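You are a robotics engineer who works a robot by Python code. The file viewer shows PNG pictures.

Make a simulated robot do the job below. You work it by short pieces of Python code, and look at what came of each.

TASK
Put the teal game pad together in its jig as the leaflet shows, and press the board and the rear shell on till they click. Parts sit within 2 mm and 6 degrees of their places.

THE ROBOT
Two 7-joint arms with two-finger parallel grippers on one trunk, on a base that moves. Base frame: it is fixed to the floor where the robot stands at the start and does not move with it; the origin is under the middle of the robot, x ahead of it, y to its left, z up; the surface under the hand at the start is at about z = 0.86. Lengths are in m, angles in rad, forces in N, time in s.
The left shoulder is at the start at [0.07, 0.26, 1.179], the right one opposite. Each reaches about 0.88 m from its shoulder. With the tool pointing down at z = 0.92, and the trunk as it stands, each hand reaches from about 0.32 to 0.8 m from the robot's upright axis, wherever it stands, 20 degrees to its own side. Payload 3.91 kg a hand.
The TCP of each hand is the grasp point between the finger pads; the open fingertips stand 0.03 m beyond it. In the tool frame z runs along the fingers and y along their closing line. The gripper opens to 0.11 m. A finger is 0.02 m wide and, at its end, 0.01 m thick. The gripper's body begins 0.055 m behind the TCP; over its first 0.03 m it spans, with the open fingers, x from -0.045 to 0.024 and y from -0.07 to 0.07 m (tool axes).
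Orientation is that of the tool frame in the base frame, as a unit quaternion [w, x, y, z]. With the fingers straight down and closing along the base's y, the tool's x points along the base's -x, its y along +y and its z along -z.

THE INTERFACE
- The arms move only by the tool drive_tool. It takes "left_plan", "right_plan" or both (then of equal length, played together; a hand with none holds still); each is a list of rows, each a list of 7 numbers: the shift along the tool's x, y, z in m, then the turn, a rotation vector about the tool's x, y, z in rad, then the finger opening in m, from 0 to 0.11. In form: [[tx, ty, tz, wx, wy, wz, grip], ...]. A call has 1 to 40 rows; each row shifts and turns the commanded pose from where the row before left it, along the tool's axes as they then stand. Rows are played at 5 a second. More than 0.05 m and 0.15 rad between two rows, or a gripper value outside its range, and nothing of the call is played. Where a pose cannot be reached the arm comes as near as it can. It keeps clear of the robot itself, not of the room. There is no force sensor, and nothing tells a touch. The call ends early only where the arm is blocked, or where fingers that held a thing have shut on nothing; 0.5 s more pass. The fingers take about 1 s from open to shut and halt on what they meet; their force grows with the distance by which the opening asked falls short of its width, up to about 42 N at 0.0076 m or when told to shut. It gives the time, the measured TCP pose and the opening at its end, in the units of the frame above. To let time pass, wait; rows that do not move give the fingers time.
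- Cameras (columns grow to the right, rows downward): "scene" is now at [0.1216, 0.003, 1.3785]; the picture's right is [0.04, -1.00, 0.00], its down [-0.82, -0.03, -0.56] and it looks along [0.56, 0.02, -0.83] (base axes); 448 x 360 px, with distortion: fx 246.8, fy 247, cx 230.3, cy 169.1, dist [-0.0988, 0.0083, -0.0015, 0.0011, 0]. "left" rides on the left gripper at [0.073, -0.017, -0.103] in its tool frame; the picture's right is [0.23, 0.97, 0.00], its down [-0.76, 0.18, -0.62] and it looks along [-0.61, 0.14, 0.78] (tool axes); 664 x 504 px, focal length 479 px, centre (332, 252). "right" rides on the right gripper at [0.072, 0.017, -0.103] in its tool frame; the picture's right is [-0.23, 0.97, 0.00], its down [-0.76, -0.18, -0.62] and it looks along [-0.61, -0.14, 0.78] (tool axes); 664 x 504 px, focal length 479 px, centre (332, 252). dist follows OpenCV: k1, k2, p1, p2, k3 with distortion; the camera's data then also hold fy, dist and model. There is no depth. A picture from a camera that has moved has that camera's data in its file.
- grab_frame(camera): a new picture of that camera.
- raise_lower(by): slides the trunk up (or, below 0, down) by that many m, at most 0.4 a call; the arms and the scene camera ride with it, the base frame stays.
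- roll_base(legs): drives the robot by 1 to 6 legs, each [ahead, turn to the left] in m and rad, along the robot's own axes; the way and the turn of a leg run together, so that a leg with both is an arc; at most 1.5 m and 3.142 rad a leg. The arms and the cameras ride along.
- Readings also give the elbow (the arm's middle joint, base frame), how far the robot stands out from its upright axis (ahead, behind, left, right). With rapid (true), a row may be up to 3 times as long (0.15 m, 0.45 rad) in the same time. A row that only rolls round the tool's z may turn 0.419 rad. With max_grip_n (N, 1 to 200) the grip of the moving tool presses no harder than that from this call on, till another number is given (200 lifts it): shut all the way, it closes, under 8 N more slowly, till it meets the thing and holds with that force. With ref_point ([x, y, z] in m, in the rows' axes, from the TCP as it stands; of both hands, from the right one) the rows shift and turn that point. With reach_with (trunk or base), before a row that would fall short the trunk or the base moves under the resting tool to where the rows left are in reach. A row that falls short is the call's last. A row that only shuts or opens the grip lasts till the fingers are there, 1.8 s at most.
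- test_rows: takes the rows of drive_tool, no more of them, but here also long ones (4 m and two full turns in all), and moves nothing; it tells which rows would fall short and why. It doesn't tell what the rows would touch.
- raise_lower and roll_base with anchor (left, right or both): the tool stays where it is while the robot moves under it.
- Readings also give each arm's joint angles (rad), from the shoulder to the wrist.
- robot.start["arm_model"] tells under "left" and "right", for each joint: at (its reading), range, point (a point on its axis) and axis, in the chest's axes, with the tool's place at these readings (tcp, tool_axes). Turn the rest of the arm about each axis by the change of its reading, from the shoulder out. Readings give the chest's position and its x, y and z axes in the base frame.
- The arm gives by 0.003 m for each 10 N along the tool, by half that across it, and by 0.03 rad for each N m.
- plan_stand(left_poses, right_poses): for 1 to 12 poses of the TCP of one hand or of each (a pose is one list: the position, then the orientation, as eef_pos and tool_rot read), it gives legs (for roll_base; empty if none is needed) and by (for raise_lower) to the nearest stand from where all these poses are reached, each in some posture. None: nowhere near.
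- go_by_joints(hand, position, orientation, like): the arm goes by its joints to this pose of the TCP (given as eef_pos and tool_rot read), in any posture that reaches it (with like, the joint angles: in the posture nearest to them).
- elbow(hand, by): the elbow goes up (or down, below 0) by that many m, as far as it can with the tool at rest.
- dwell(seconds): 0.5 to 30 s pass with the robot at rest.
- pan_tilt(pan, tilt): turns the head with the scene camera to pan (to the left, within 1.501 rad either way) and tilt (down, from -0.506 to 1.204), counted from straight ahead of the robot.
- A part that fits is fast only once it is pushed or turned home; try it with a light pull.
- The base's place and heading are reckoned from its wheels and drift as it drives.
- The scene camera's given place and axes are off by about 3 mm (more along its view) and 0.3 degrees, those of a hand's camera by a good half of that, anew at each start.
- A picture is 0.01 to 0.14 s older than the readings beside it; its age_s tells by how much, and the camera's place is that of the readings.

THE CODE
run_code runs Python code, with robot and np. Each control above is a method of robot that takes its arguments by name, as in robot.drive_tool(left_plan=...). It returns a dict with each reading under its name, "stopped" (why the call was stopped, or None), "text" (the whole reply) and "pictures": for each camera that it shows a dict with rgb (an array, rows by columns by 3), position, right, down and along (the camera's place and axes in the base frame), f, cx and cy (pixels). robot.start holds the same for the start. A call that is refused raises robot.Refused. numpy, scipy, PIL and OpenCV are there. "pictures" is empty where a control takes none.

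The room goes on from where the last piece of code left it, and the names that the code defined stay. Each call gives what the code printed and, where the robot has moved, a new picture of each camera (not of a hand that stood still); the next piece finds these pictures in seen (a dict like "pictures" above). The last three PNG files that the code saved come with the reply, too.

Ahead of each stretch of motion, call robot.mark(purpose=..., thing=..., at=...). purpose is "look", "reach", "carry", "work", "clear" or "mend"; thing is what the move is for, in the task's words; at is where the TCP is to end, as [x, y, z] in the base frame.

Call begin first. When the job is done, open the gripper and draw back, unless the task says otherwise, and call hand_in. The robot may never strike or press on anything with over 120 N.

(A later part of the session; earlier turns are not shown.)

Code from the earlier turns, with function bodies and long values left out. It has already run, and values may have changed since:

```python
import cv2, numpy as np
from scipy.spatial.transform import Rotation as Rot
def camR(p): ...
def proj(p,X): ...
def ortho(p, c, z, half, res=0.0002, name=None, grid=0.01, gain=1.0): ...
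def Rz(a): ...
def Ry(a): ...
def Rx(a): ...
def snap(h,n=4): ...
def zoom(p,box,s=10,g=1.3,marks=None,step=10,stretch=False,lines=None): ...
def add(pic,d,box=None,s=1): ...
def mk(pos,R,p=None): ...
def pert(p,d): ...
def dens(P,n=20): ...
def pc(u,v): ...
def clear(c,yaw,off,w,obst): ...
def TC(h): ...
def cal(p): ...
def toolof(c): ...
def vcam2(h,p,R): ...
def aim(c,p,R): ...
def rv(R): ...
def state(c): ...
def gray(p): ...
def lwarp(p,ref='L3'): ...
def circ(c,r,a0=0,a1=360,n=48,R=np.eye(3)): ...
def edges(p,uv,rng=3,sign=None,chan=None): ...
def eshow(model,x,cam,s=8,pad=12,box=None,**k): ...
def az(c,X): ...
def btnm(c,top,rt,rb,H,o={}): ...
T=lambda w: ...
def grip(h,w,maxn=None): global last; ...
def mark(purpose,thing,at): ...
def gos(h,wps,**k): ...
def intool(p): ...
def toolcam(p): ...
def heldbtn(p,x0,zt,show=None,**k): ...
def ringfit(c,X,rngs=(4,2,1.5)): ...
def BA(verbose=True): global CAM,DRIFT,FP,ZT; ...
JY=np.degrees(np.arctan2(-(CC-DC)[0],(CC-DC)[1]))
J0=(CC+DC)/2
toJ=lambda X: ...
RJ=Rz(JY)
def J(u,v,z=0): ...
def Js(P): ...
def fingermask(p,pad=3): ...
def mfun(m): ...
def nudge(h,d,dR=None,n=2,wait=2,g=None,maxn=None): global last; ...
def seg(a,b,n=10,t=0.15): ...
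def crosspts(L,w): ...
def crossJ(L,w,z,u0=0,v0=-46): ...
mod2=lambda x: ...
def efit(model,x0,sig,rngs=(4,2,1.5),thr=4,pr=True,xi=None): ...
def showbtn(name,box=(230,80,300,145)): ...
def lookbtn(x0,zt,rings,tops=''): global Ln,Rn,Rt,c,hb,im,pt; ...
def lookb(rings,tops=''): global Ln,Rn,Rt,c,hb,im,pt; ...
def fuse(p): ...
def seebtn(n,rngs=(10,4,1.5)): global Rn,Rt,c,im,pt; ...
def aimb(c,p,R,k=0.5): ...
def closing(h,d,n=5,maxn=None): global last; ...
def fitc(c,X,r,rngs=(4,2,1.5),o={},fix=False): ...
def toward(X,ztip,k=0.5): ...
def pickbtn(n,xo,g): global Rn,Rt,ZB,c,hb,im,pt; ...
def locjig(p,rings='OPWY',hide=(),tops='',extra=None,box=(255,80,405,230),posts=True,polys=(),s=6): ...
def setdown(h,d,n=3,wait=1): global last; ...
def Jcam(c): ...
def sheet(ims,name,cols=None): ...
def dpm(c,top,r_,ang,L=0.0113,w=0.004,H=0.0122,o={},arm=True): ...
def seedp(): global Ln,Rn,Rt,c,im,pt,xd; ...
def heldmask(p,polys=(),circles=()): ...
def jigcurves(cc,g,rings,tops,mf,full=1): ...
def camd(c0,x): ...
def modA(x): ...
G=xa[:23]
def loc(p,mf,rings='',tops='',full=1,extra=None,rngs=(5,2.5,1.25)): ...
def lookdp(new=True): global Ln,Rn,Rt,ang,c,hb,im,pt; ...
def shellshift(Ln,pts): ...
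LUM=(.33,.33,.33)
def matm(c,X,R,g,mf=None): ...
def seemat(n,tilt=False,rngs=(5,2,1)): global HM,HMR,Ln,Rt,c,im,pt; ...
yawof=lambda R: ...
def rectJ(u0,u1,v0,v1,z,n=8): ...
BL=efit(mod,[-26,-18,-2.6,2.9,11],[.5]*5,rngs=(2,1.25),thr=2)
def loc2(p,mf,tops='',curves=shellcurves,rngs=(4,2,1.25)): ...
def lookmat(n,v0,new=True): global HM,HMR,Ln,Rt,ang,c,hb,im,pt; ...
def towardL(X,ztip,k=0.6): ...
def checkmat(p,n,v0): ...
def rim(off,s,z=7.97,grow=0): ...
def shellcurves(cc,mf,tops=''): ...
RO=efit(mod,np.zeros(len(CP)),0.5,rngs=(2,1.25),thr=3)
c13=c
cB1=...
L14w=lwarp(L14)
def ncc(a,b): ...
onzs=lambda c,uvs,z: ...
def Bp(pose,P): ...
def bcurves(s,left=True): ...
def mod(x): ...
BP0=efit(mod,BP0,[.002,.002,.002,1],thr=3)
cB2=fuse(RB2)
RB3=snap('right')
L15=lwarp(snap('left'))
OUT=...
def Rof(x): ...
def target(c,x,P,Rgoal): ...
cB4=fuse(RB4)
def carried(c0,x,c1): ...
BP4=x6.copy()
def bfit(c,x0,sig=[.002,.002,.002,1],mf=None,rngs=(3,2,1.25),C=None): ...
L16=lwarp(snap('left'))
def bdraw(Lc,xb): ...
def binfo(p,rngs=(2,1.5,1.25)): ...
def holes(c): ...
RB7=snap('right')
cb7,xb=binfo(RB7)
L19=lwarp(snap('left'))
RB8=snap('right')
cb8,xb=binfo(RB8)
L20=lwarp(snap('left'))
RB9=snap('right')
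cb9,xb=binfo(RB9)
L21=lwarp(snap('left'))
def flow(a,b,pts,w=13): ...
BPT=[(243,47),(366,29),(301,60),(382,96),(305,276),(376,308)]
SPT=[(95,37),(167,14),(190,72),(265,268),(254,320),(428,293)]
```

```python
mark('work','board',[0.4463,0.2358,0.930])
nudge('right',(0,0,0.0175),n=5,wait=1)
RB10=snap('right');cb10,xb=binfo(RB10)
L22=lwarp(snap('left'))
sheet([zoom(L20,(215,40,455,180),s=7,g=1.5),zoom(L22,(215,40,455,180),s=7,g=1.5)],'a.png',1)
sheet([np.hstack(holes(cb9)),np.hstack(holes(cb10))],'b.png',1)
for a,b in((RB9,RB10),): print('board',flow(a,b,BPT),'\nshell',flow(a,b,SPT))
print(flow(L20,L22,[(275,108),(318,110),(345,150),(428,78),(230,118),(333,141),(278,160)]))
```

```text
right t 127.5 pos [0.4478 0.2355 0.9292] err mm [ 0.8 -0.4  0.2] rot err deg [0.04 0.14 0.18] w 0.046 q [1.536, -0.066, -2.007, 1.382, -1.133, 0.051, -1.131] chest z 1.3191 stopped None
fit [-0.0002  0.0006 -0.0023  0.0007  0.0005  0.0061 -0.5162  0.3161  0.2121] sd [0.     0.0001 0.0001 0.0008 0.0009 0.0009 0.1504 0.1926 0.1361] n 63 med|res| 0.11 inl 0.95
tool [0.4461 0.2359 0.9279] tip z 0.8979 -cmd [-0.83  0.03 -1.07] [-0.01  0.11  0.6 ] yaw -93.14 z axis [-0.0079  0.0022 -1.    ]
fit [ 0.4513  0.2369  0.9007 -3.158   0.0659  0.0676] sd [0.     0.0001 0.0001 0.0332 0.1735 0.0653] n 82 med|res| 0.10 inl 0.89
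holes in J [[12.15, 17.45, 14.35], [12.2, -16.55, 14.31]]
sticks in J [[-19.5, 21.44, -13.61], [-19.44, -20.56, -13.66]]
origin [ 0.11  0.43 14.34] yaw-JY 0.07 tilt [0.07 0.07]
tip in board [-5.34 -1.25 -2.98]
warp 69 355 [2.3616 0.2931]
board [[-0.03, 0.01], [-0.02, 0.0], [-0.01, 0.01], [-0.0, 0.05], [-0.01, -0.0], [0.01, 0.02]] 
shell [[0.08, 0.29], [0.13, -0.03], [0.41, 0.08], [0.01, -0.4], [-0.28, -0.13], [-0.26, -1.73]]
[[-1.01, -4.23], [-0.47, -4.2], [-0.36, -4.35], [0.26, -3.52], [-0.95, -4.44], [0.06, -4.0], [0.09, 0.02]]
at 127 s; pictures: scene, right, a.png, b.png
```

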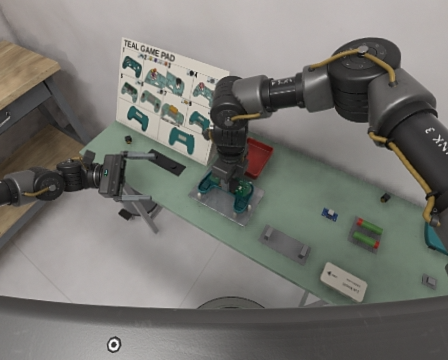

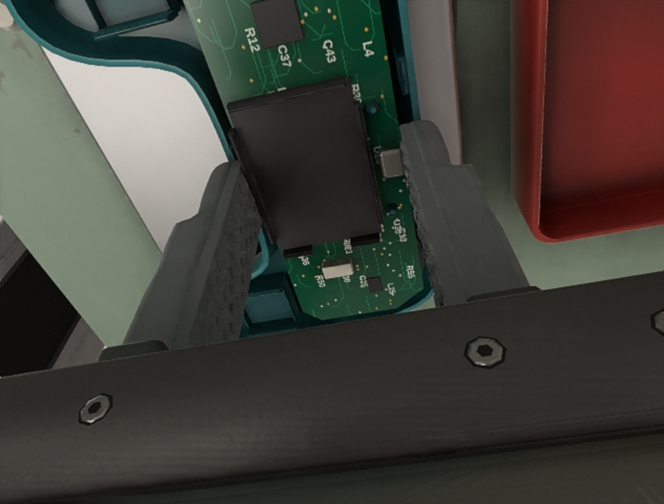

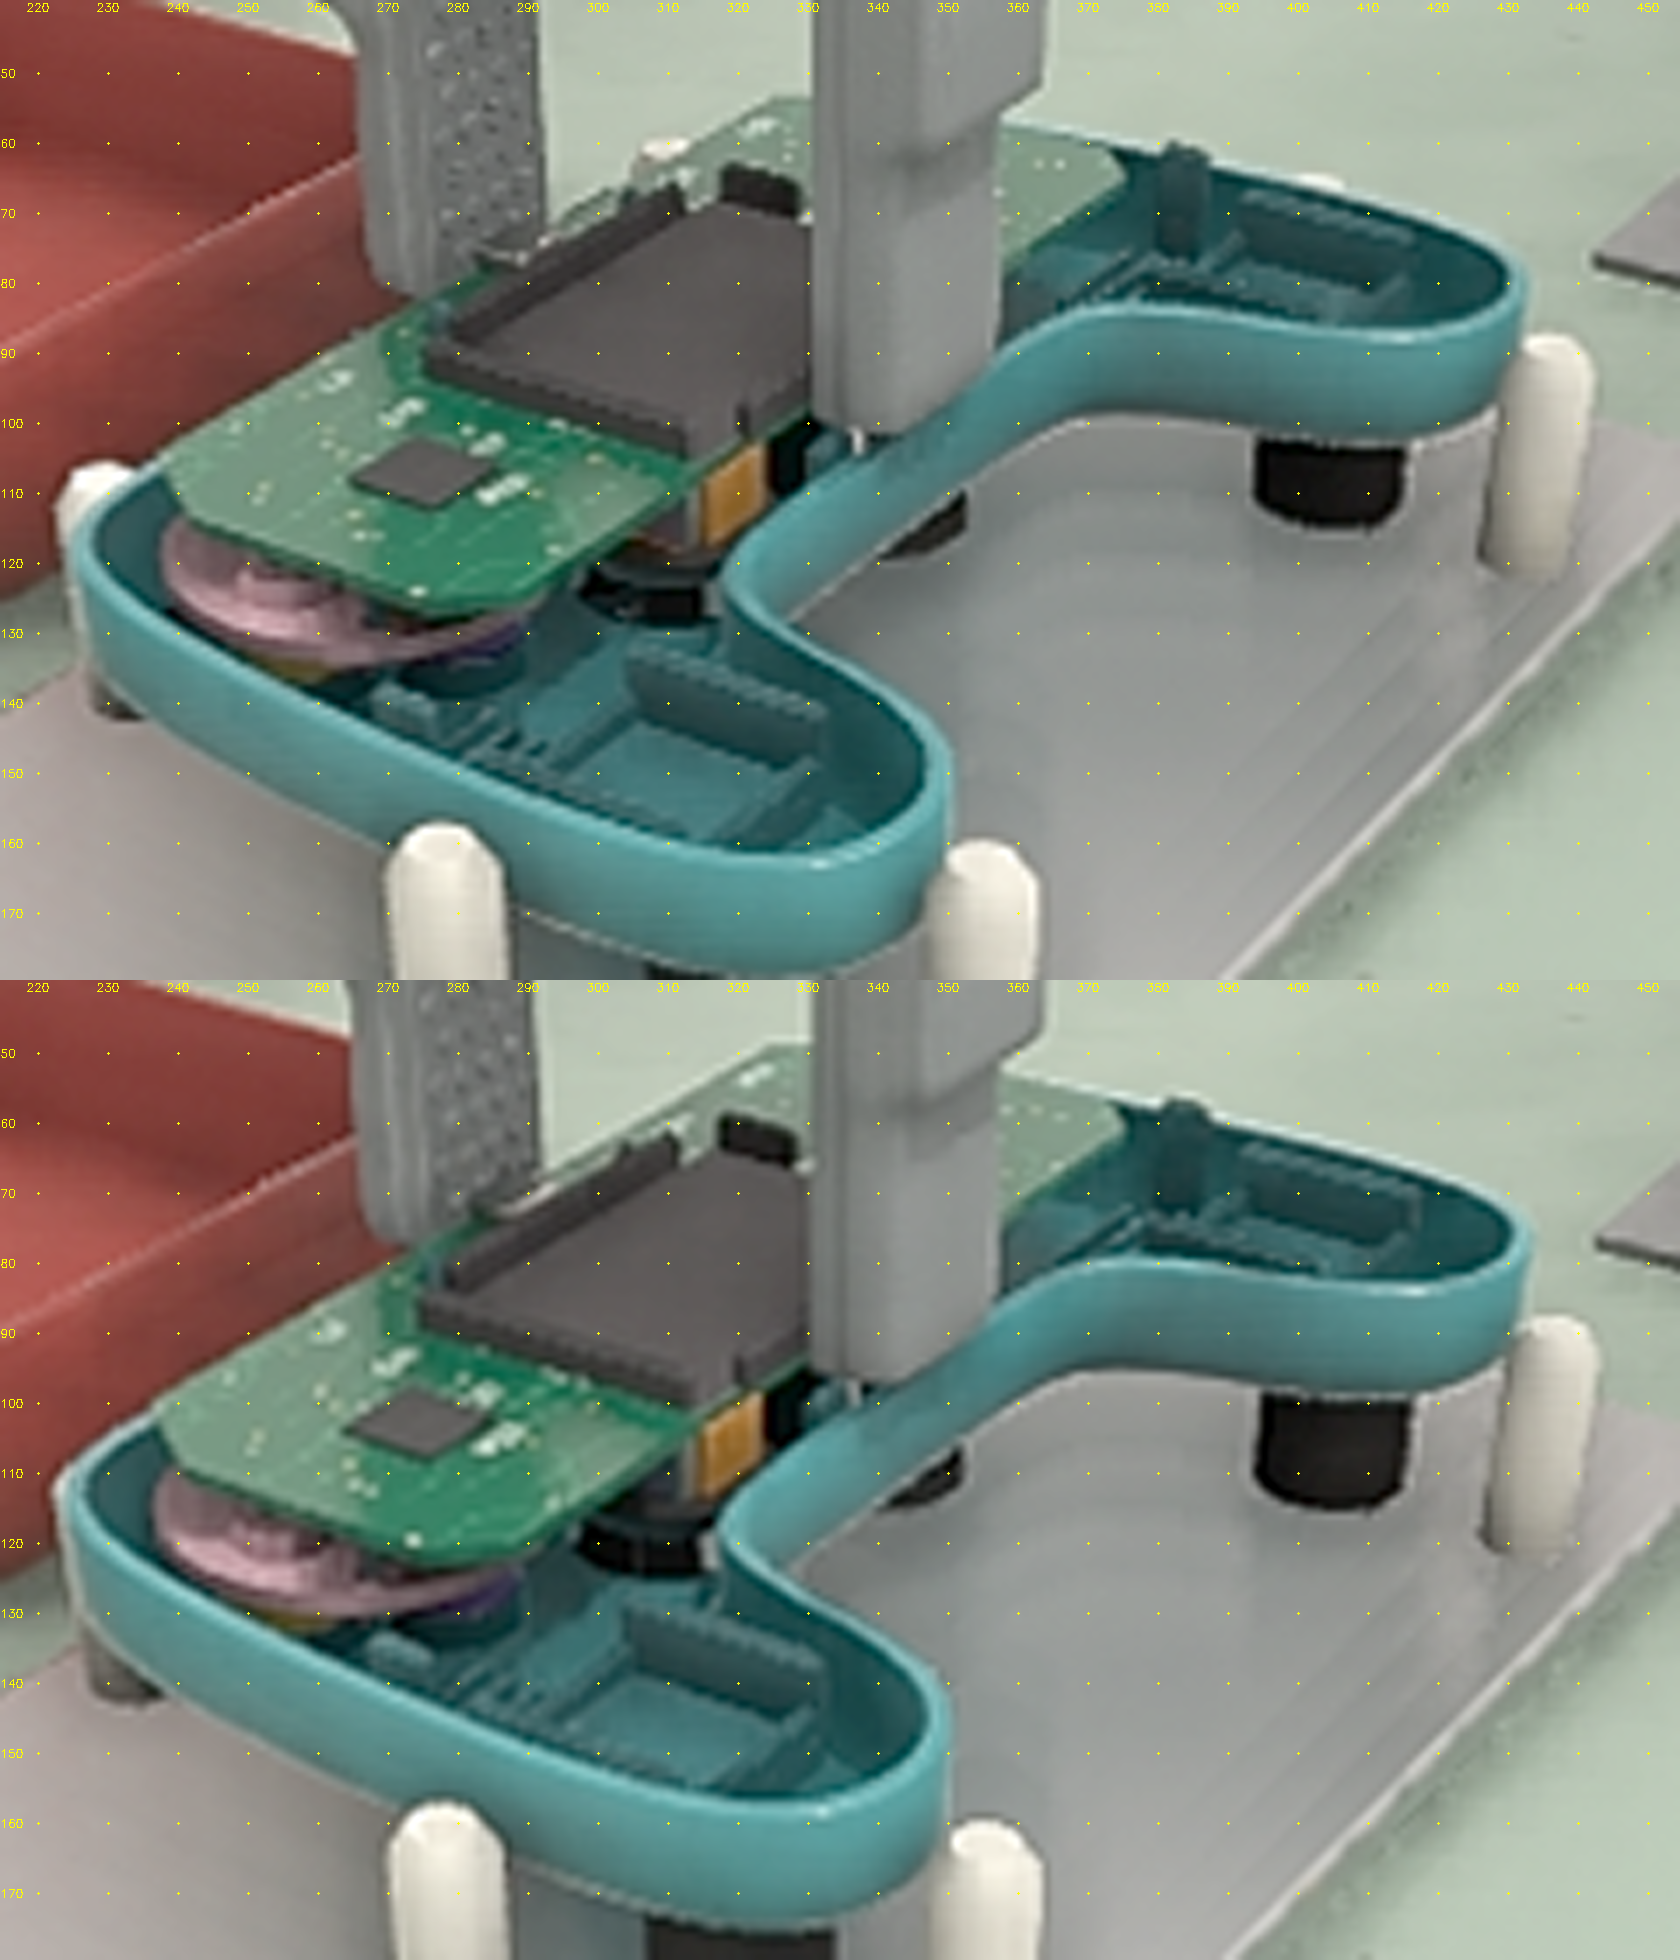

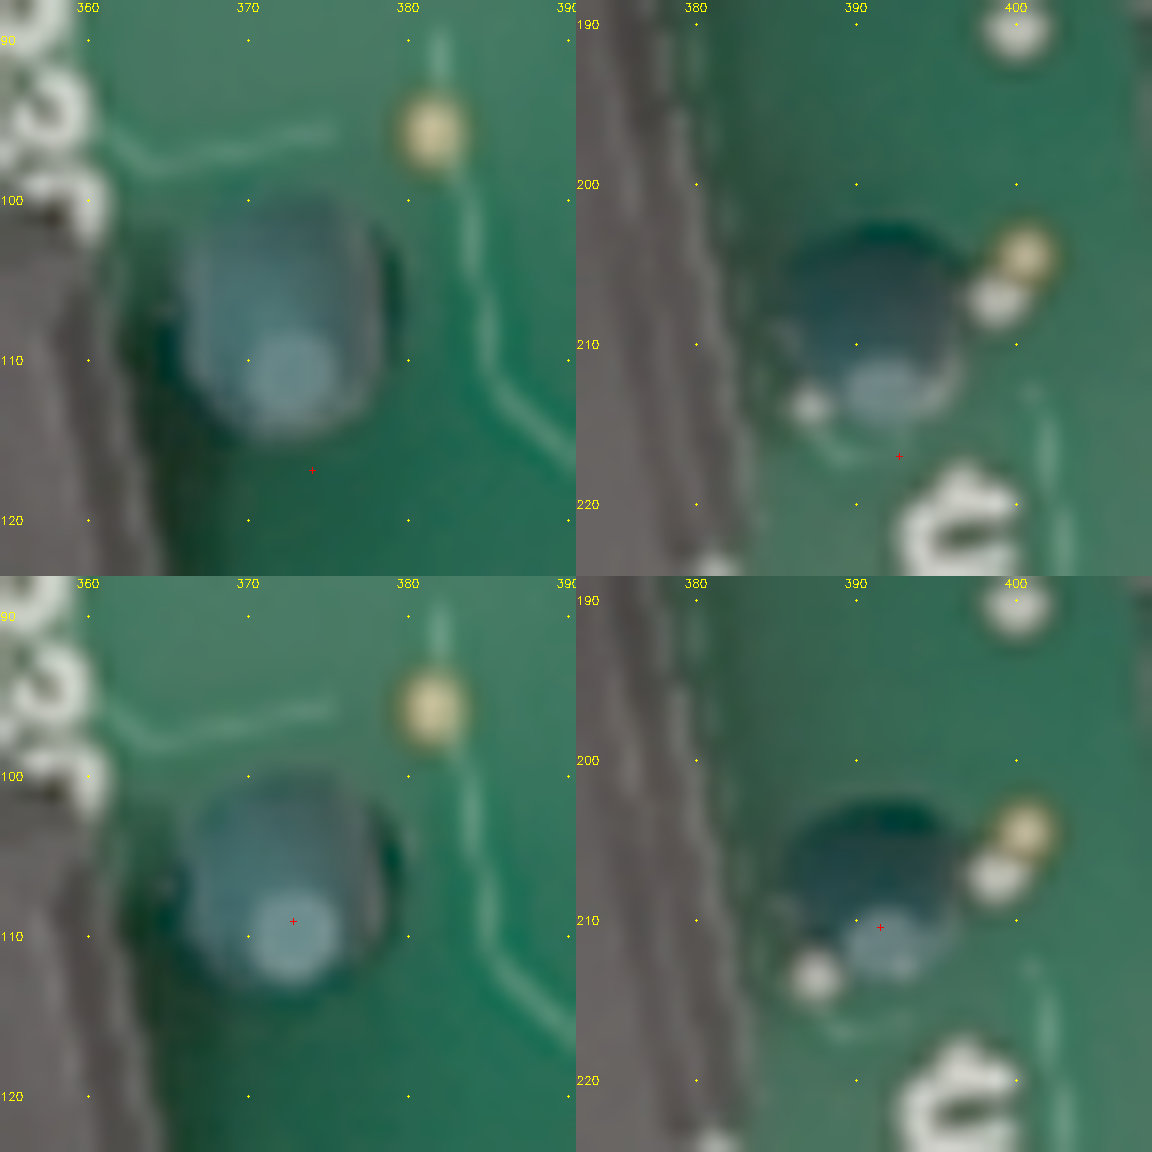

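```python
L22r=snap('left',12);L22=lwarp(L22r)
print(G)
sheet([zoom(L16,(265,72,295,102),s=20,g=1.6,step=5,marks=proj(L16,Js([(12.06,17,11),(12.06,17,15.3)]))),zoom(L19,(265,72,295,102),s=20,g=1.6,step=5),zoom(L22,(264,68,294,98),s=20,g=1.6,step=5),
 zoom(L14w,(265,72,295,102),s=20,g=1.6,step=5,marks=proj(L16,Js([(12.06,17,11),(12.06,17,15.3)]))),zoom(L14w,(318,82,348,112),s=20,g=1.6,step=5,lines=[proj(L16,e) for e in rectJ(*BL)]),zoom(L22,(318,78,348,108),s=20,g=1.8,step=5)],'a.png',3)
print(proj(L16,Js([(12.06,17,11),(12.06,17,12)])))
```

```text
warp 72 355 [2.4207 0.3662]
[ 30.5283  50.1148  30.4208 -49.9028 -39.1482  83.6904 -39.2042 -83.4629 -80.2429  59.8675 -80.2404 -59.4183   5.2184  12.0566  16.9872  11.0427
 -19.5521  21.0117  10.1603  -4.095   -0.0113 -46.0149   0.0503]
[[277.4361  89.0808]
 [277.3331  87.762 ]]
at 127 s; pictures: a.png
```

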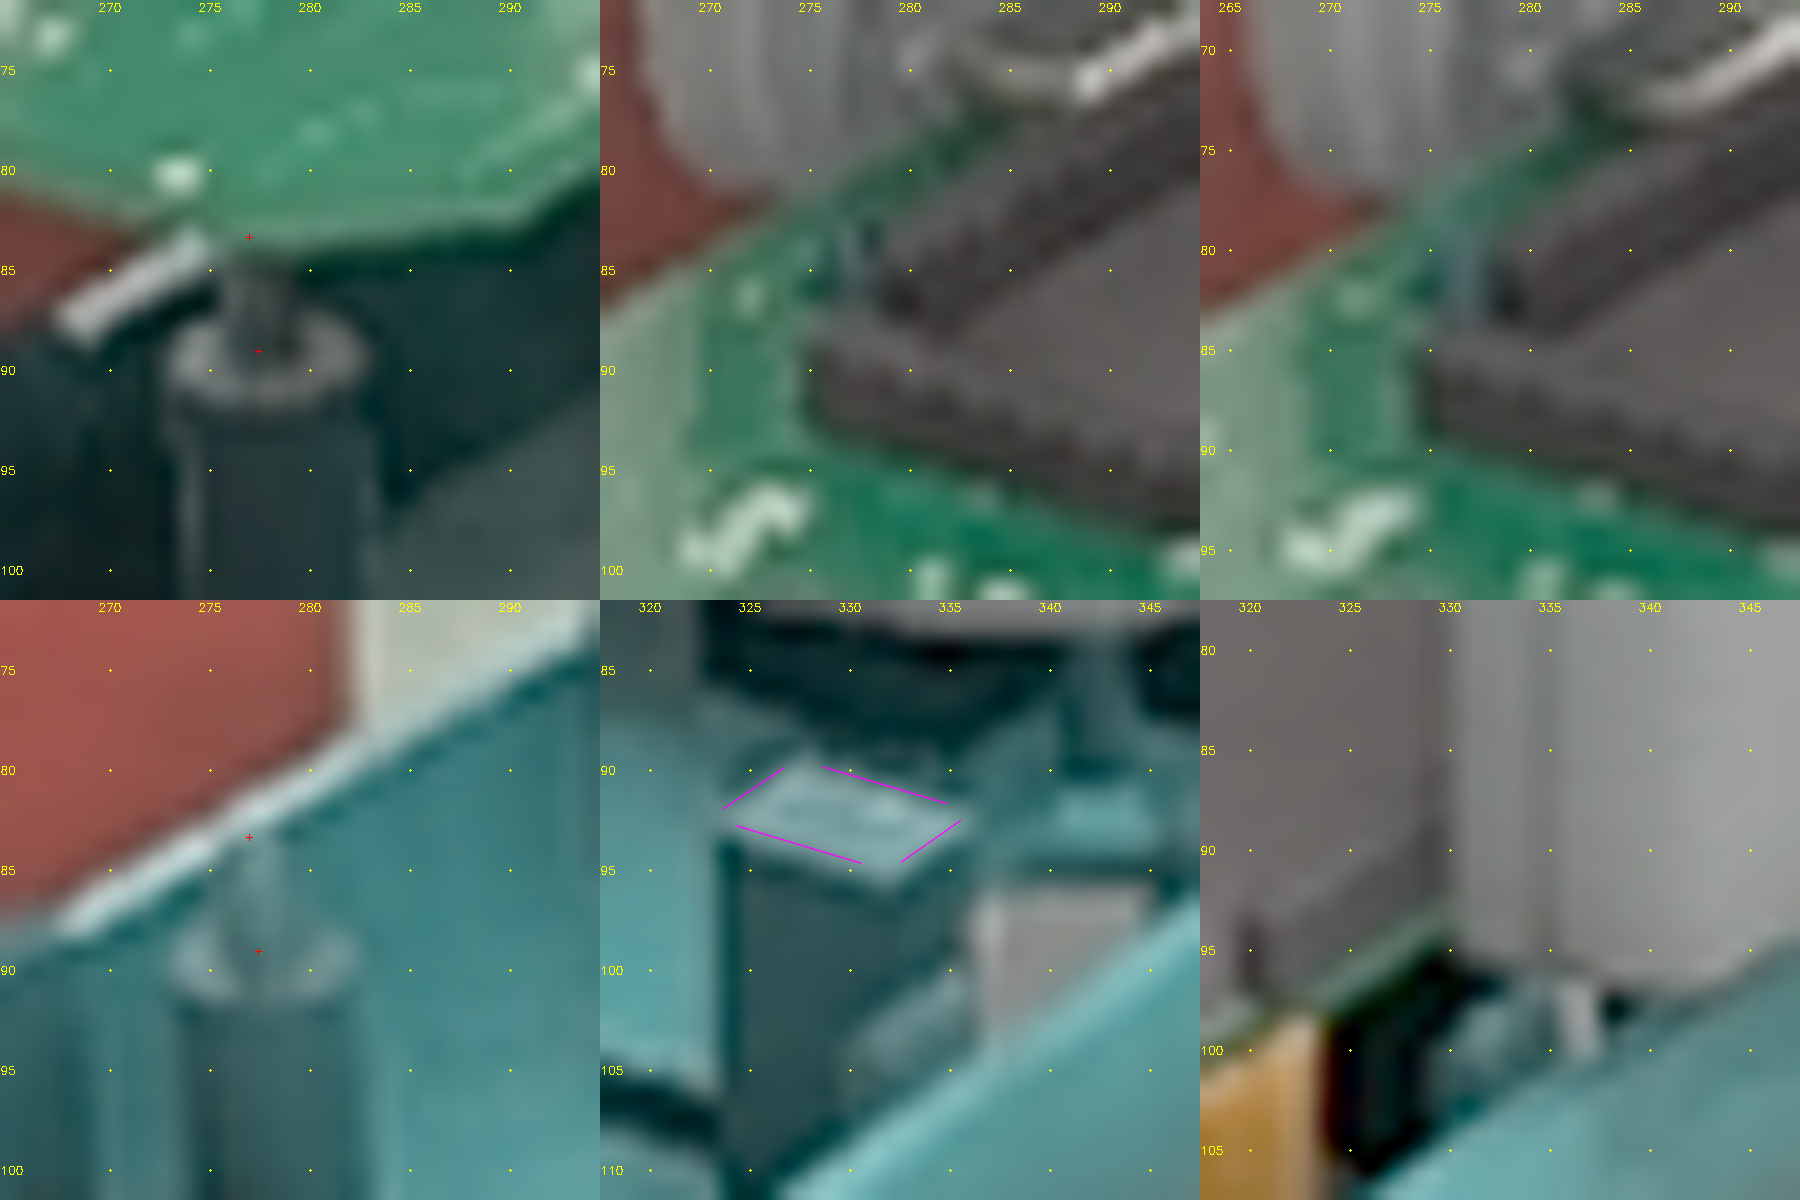

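```python
def lfit(Lc,z0=0):
    fm=np.zeros((504,664),np.uint8);cv2.fillPoly(fm,[np.array([(328,0),(368,0),(361,104),(328,104)]),np.array([(263,0),(296,0),(296,84),(263,84)])],1);m1=mfun(fm)
    fm2=fm.copy();cv2.fillPoly(fm2,[proj(Lc,Js(OUT*1.06+[0,0,13+z0])).astype(np.int32)],1);cv2.rectangle(fm2,(376,50),(391,70),1,-1);m2=mfun(fm2)
    def mod(x):
        M=Rz(x[3])@Ry(x[4])@Rx(x[5]);tr=lambda P:(P-J0)@M.T+J0+RJ@x[:3]/1000
        xb=np.r_[J(0.1,0.3,x[6]),JY,x[7],x[8]]
        C=[(Lc,tr(rim(RO,s)),dict(mask=m2,chan=LUM,sign=-s)) for s in(1,-1)]
        for i in(0,1,2,3): C.append((Lc,tr(Bp(xb,seg(OUT[i],OUT[i+1],30 if i==0 else 8,0.05))),dict(mask=m1)))
        for i in(4,5,6,7):
            for t in(0,x[9]): C.append((Lc,tr(Bp(xb,seg(OUT[i],OUT[i+1],30 if i==4 else 10,0.05)-[0,0,t])),dict(mask=m1)))
        return C
    x=efit(mod,[0,0,z0-0.3,0,0,0,13.4,0,0,1.6],[.5,.5,.7,.3,.5,.5,1,.5,.5,.4],rngs=(1.25,1,1),thr=3)
    return x,eshow(mod,x,Lc,box=(215,40,455,180),s=7,g=1.5)
o=[lfit(L19),lfit(L20),lfit(L21),lfit(L22,2.9)]
sheet([o[0][1],o[3][1]],'a.png',1)
```

```text
fit [ 0.66   -1.0144 -0.7222 -0.3311 -0.0918 -0.1686 13.5835 -0.1095  0.1513  1.5863] sd [0.1779 0.2092 0.1467 0.069  0.0809 0.042  0.0839 0.1426 0.07   0.1134] n 229 med|res| 0.10 inl 0.95
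fit [ 0.7425 -1.3293 -0.8783 -0.4406 -0.0492 -0.1878 13.0857  0.1001  0.3881  1.5472] sd [0.1973 0.2262 0.1596 0.0803 0.0852 0.0442 0.0927 0.1489 0.0799 0.11  ] n 231 med|res| 0.12 inl 0.94
fit [ 1.4472 -2.5529 -0.7504 -0.5022 -0.6554 -0.3099 12.7213  0.5736  0.2428  1.6274] sd [0.1939 0.2536 0.1816 0.0676 0.0883 0.0484 0.0973 0.1484 0.075  0.0939] n 240 med|res| 0.14 inl 0.94
fit [ 1.0451 -1.2681  1.992  -0.3771  0.0036 -0.0813 13.3973 -0.2767  0.136   1.5393] sd [0.2006 0.2106 0.1396 0.0821 0.075  0.0404 0.088  0.1462 0.0892 0.1009] n 227 med|res| 0.11 inl 0.96
at 127 s; pictures: a.png
```

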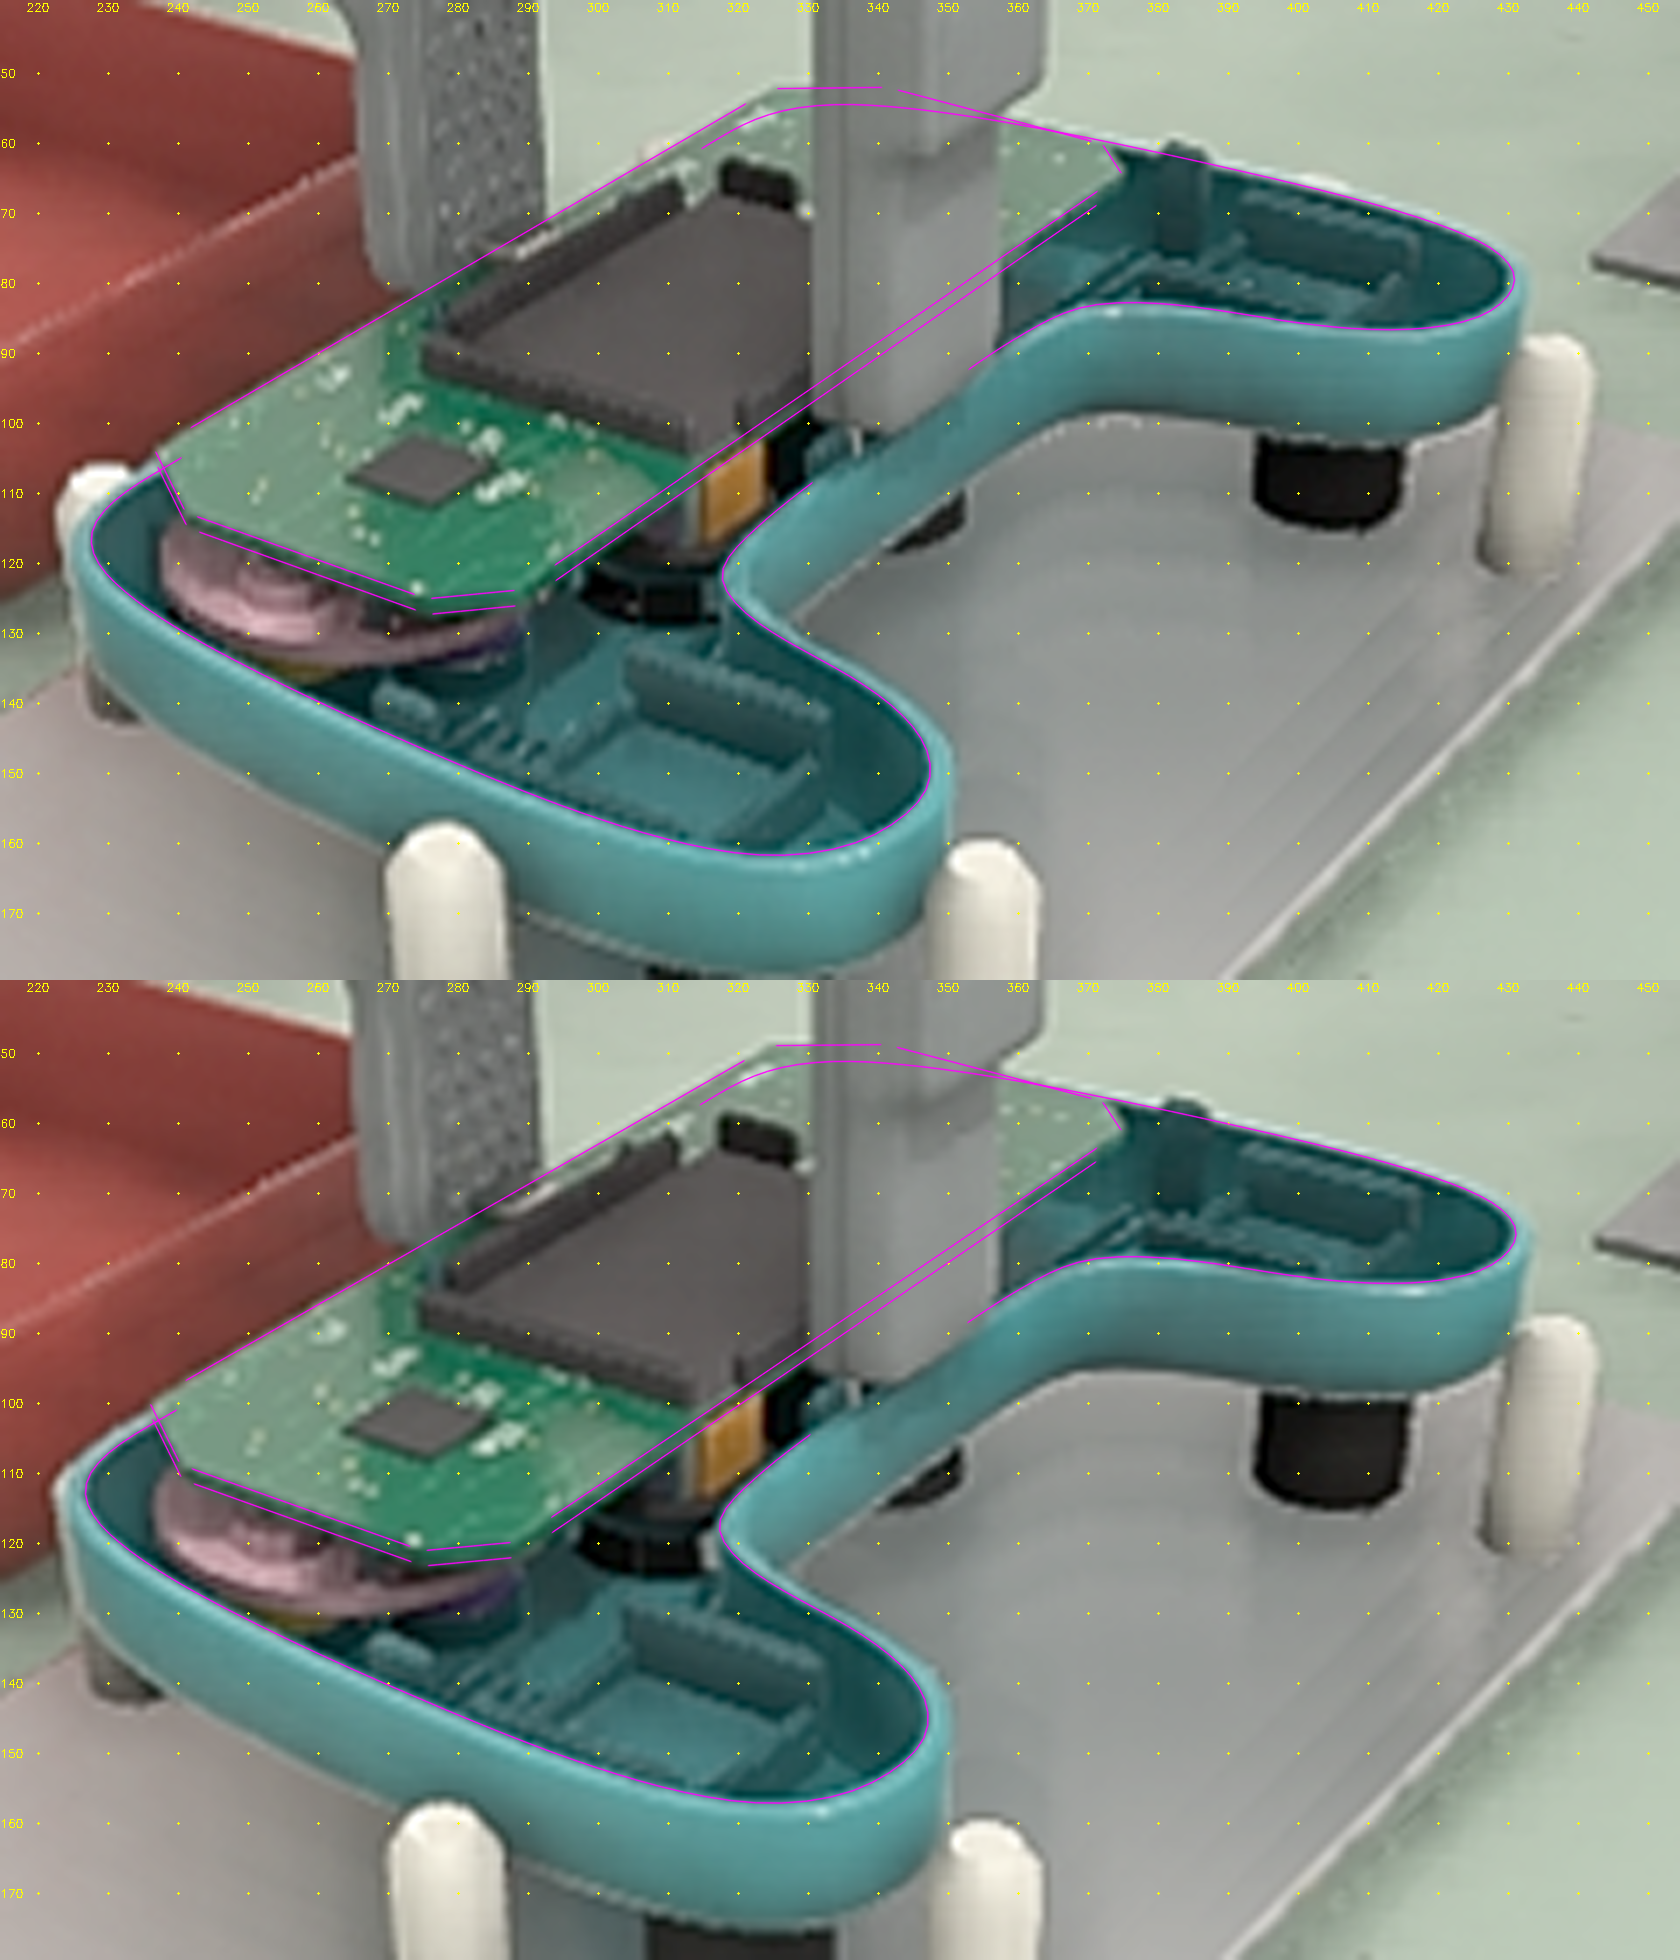

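```python
def lfit0(Lc):
    fm=np.zeros((504,664),np.uint8);cv2.fillPoly(fm,[np.array([(328,0),(368,0),(361,104),(328,104)]),np.array([(263,0),(296,0),(296,84),(263,84)])],1)
    fm2=fm.copy();cv2.fillPoly(fm2,[proj(Lc,Js(OUT*1.06+[0,0,13])).astype(np.int32)],1);cv2.rectangle(fm2,(376,50),(391,70),1,-1);m2=mfun(fm2)
    def mod(x):
        M=Rz(x[3])@Ry(x[4])@Rx(x[5]);tr=lambda P:(P-J0)@M.T+J0+RJ@x[:3]/1000
        C=[(Lc,tr(rim(RO,s)),dict(mask=m2,chan=LUM,sign=-s)) for s in(1,-1)]
        C+=[(Lc,tr(Js(circ((12.06,17,x[6]),3.4,10,230,16)))),(Lc,tr(Js(circ((12.06,-17,x[7]),3.4,10,230,16))))]
        C+=[(Lc,tr(e)) for e in rectJ(*BL[:4],x[8])]
        return C
    x=efit(mod,[0,0,-0.3,0,0,0,11,11,11],[.5,.5,.7,.3,.5,.5,1,1,1],rngs=(1.25,1,1),thr=3)
    return x,eshow(mod,x,Lc,box=(215,40,455,180),s=7,g=1.5)
o=[lfit0(L14w),lfit0(L15)]
sheet([o[0][1]],'a.png',1)
print(BL)
sheet([zoom(c13,(0,0,664,504),s=2,step=50)],'b.png')
```

```text
fit [ 0.5142 -0.7106 -0.5906 -0.2291  0.0725 -0.0612 10.7451 10.5762 10.7035] sd [0.1709 0.2314 0.1599 0.0616 0.0791 0.0417 0.1237 0.1327 0.1009] n 197 med|res| 0.11 inl 0.99
fit [ 0.2989 -0.3879 -0.2887 -0.1426 -0.028  -0.0872 10.7003 10.5625 10.7542] sd [0.1505 0.2155 0.1496 0.0536 0.0789 0.04   0.1318 0.1276 0.1084] n 198 med|res| 0.10 inl 0.99
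[-25.9451 -18.3134  -2.8088   2.8555  10.8354]
at 127 s; pictures: a.png, b.png
```

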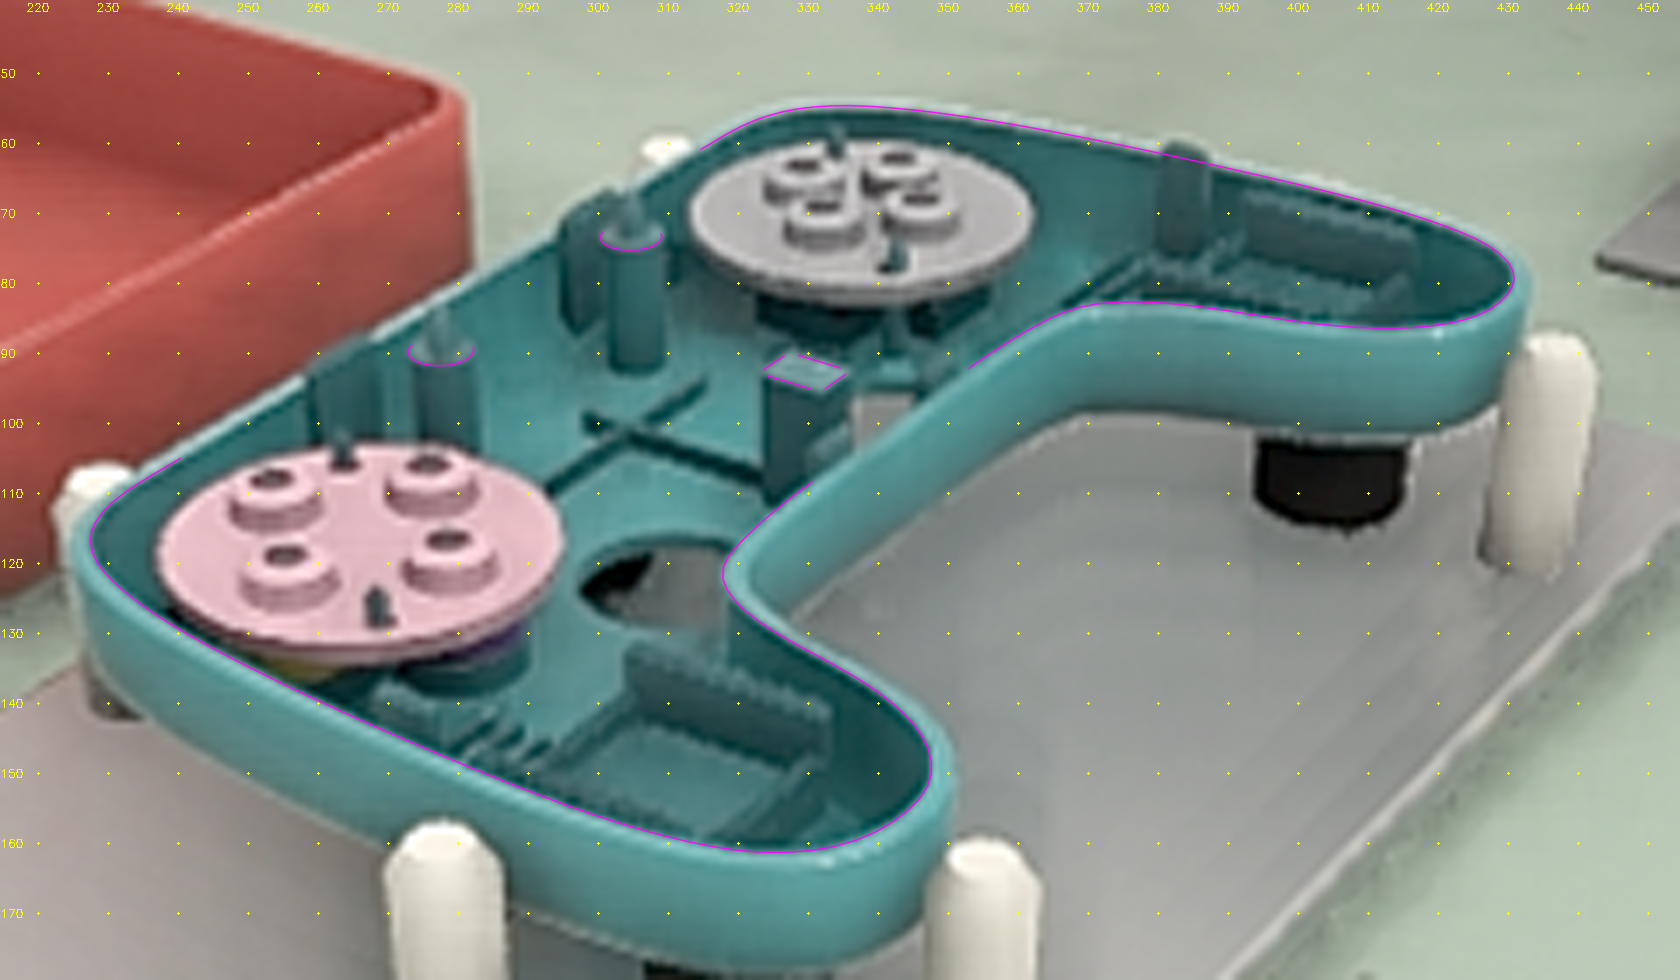

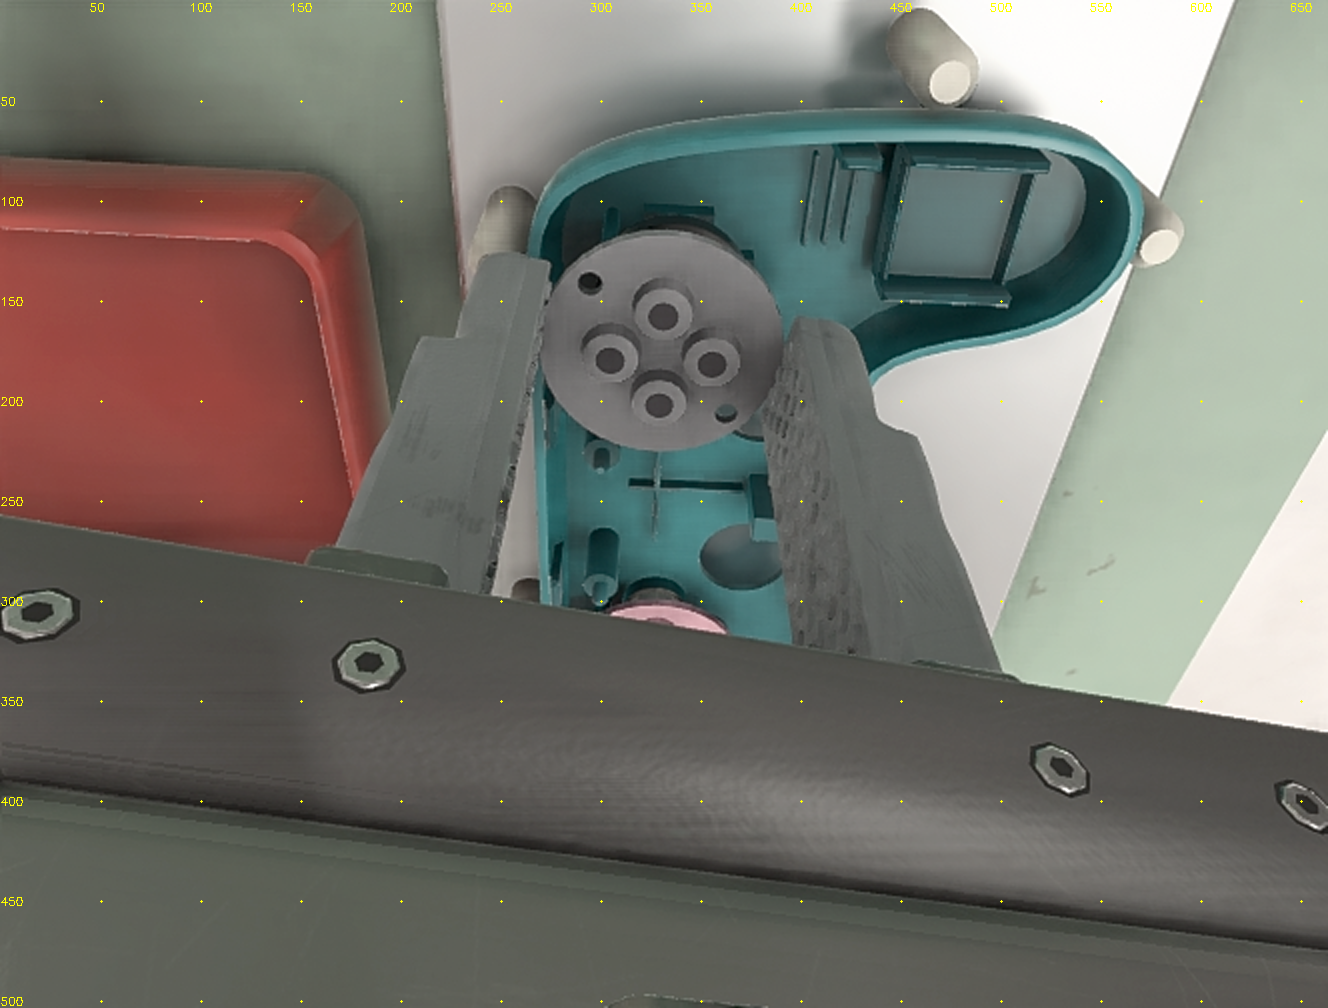

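```python
def Pcam(c,x): R=Rof(x);return mk(R.T@(c['position']-x[:3]),R.T@camR(c),c)
xL=o and lfit(L22,2.9)[0]
M=Rz(xL[3])@Ry(xL[4])@Rx(xL[5]);xbL=np.r_[(J(0.1,0.3,xL[6])-J0)@M.T+J0+RJ@xL[:3]/1000,Rot.from_matrix(M@Rof([0,0,0,JY,xL[7],xL[8]])).as_euler('ZYX',degrees=True)]
x2,_=bfit(cB2,[0.3643,0.0262,0.894,-3.34])
BV=[Pcam(cB1,BP0),Pcam(cB2,x2),Pcam(L22,xbL)]
def boxl(u0,u1,v0,v1,z0,z1):
    P=lambda z:np.array([(u0,v0,z),(u1,v0,z),(u1,v1,z),(u0,v1,z),(u0,v0,z)])/1000
    return [P(z0),P(z1)]+[np.array([P(z0)[i],P(z1)[i]]) for i in range(4)]
H=4.0
W=boxl(-26.5,7.5,25.5,26.7,0,H)+boxl(-28,-26.8,-20,20,0,H)+boxl(7.8,9,-20,20,0,H)+boxl(-26,-16,-26.7,-25.5,0,H)+boxl(-3,7,-26.7,-25.5,0,H)
sheet([zoom(BV[1],(220,65,400,275),s=5,g=2,lines=[proj(BV[1],w) for w in W]),zoom(BV[2],(265,50,345,110),s=13,g=1.8,lines=[proj(BV[2],w) for w in W])],'a.png')
sheet([ortho(BV[1],(-0.008,-0.004),0.0,(0.024,0.04),0.00005,gain=2,grid=0.005),ortho(BV[1],(-0.008,-0.004),0.004,(0.024,0.04),0.00005,gain=2,grid=0.005)],'b.png',1)
```

```text
fit [ 1.0451 -1.2681  1.992  -0.3771  0.0036 -0.0813 13.3973 -0.2767  0.136   1.5393] sd [0.2006 0.2106 0.1396 0.0821 0.075  0.0404 0.088  0.1462 0.0892 0.1009] n 227 med|res| 0.11 inl 0.96
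fit [ 0.3643  0.0262  0.894  -3.3449] sd [0.     0.0001 0.0001 0.0268] n 107 med|res| 0.12 inl 0.93
at 127 s; pictures: a.png, b.png
```

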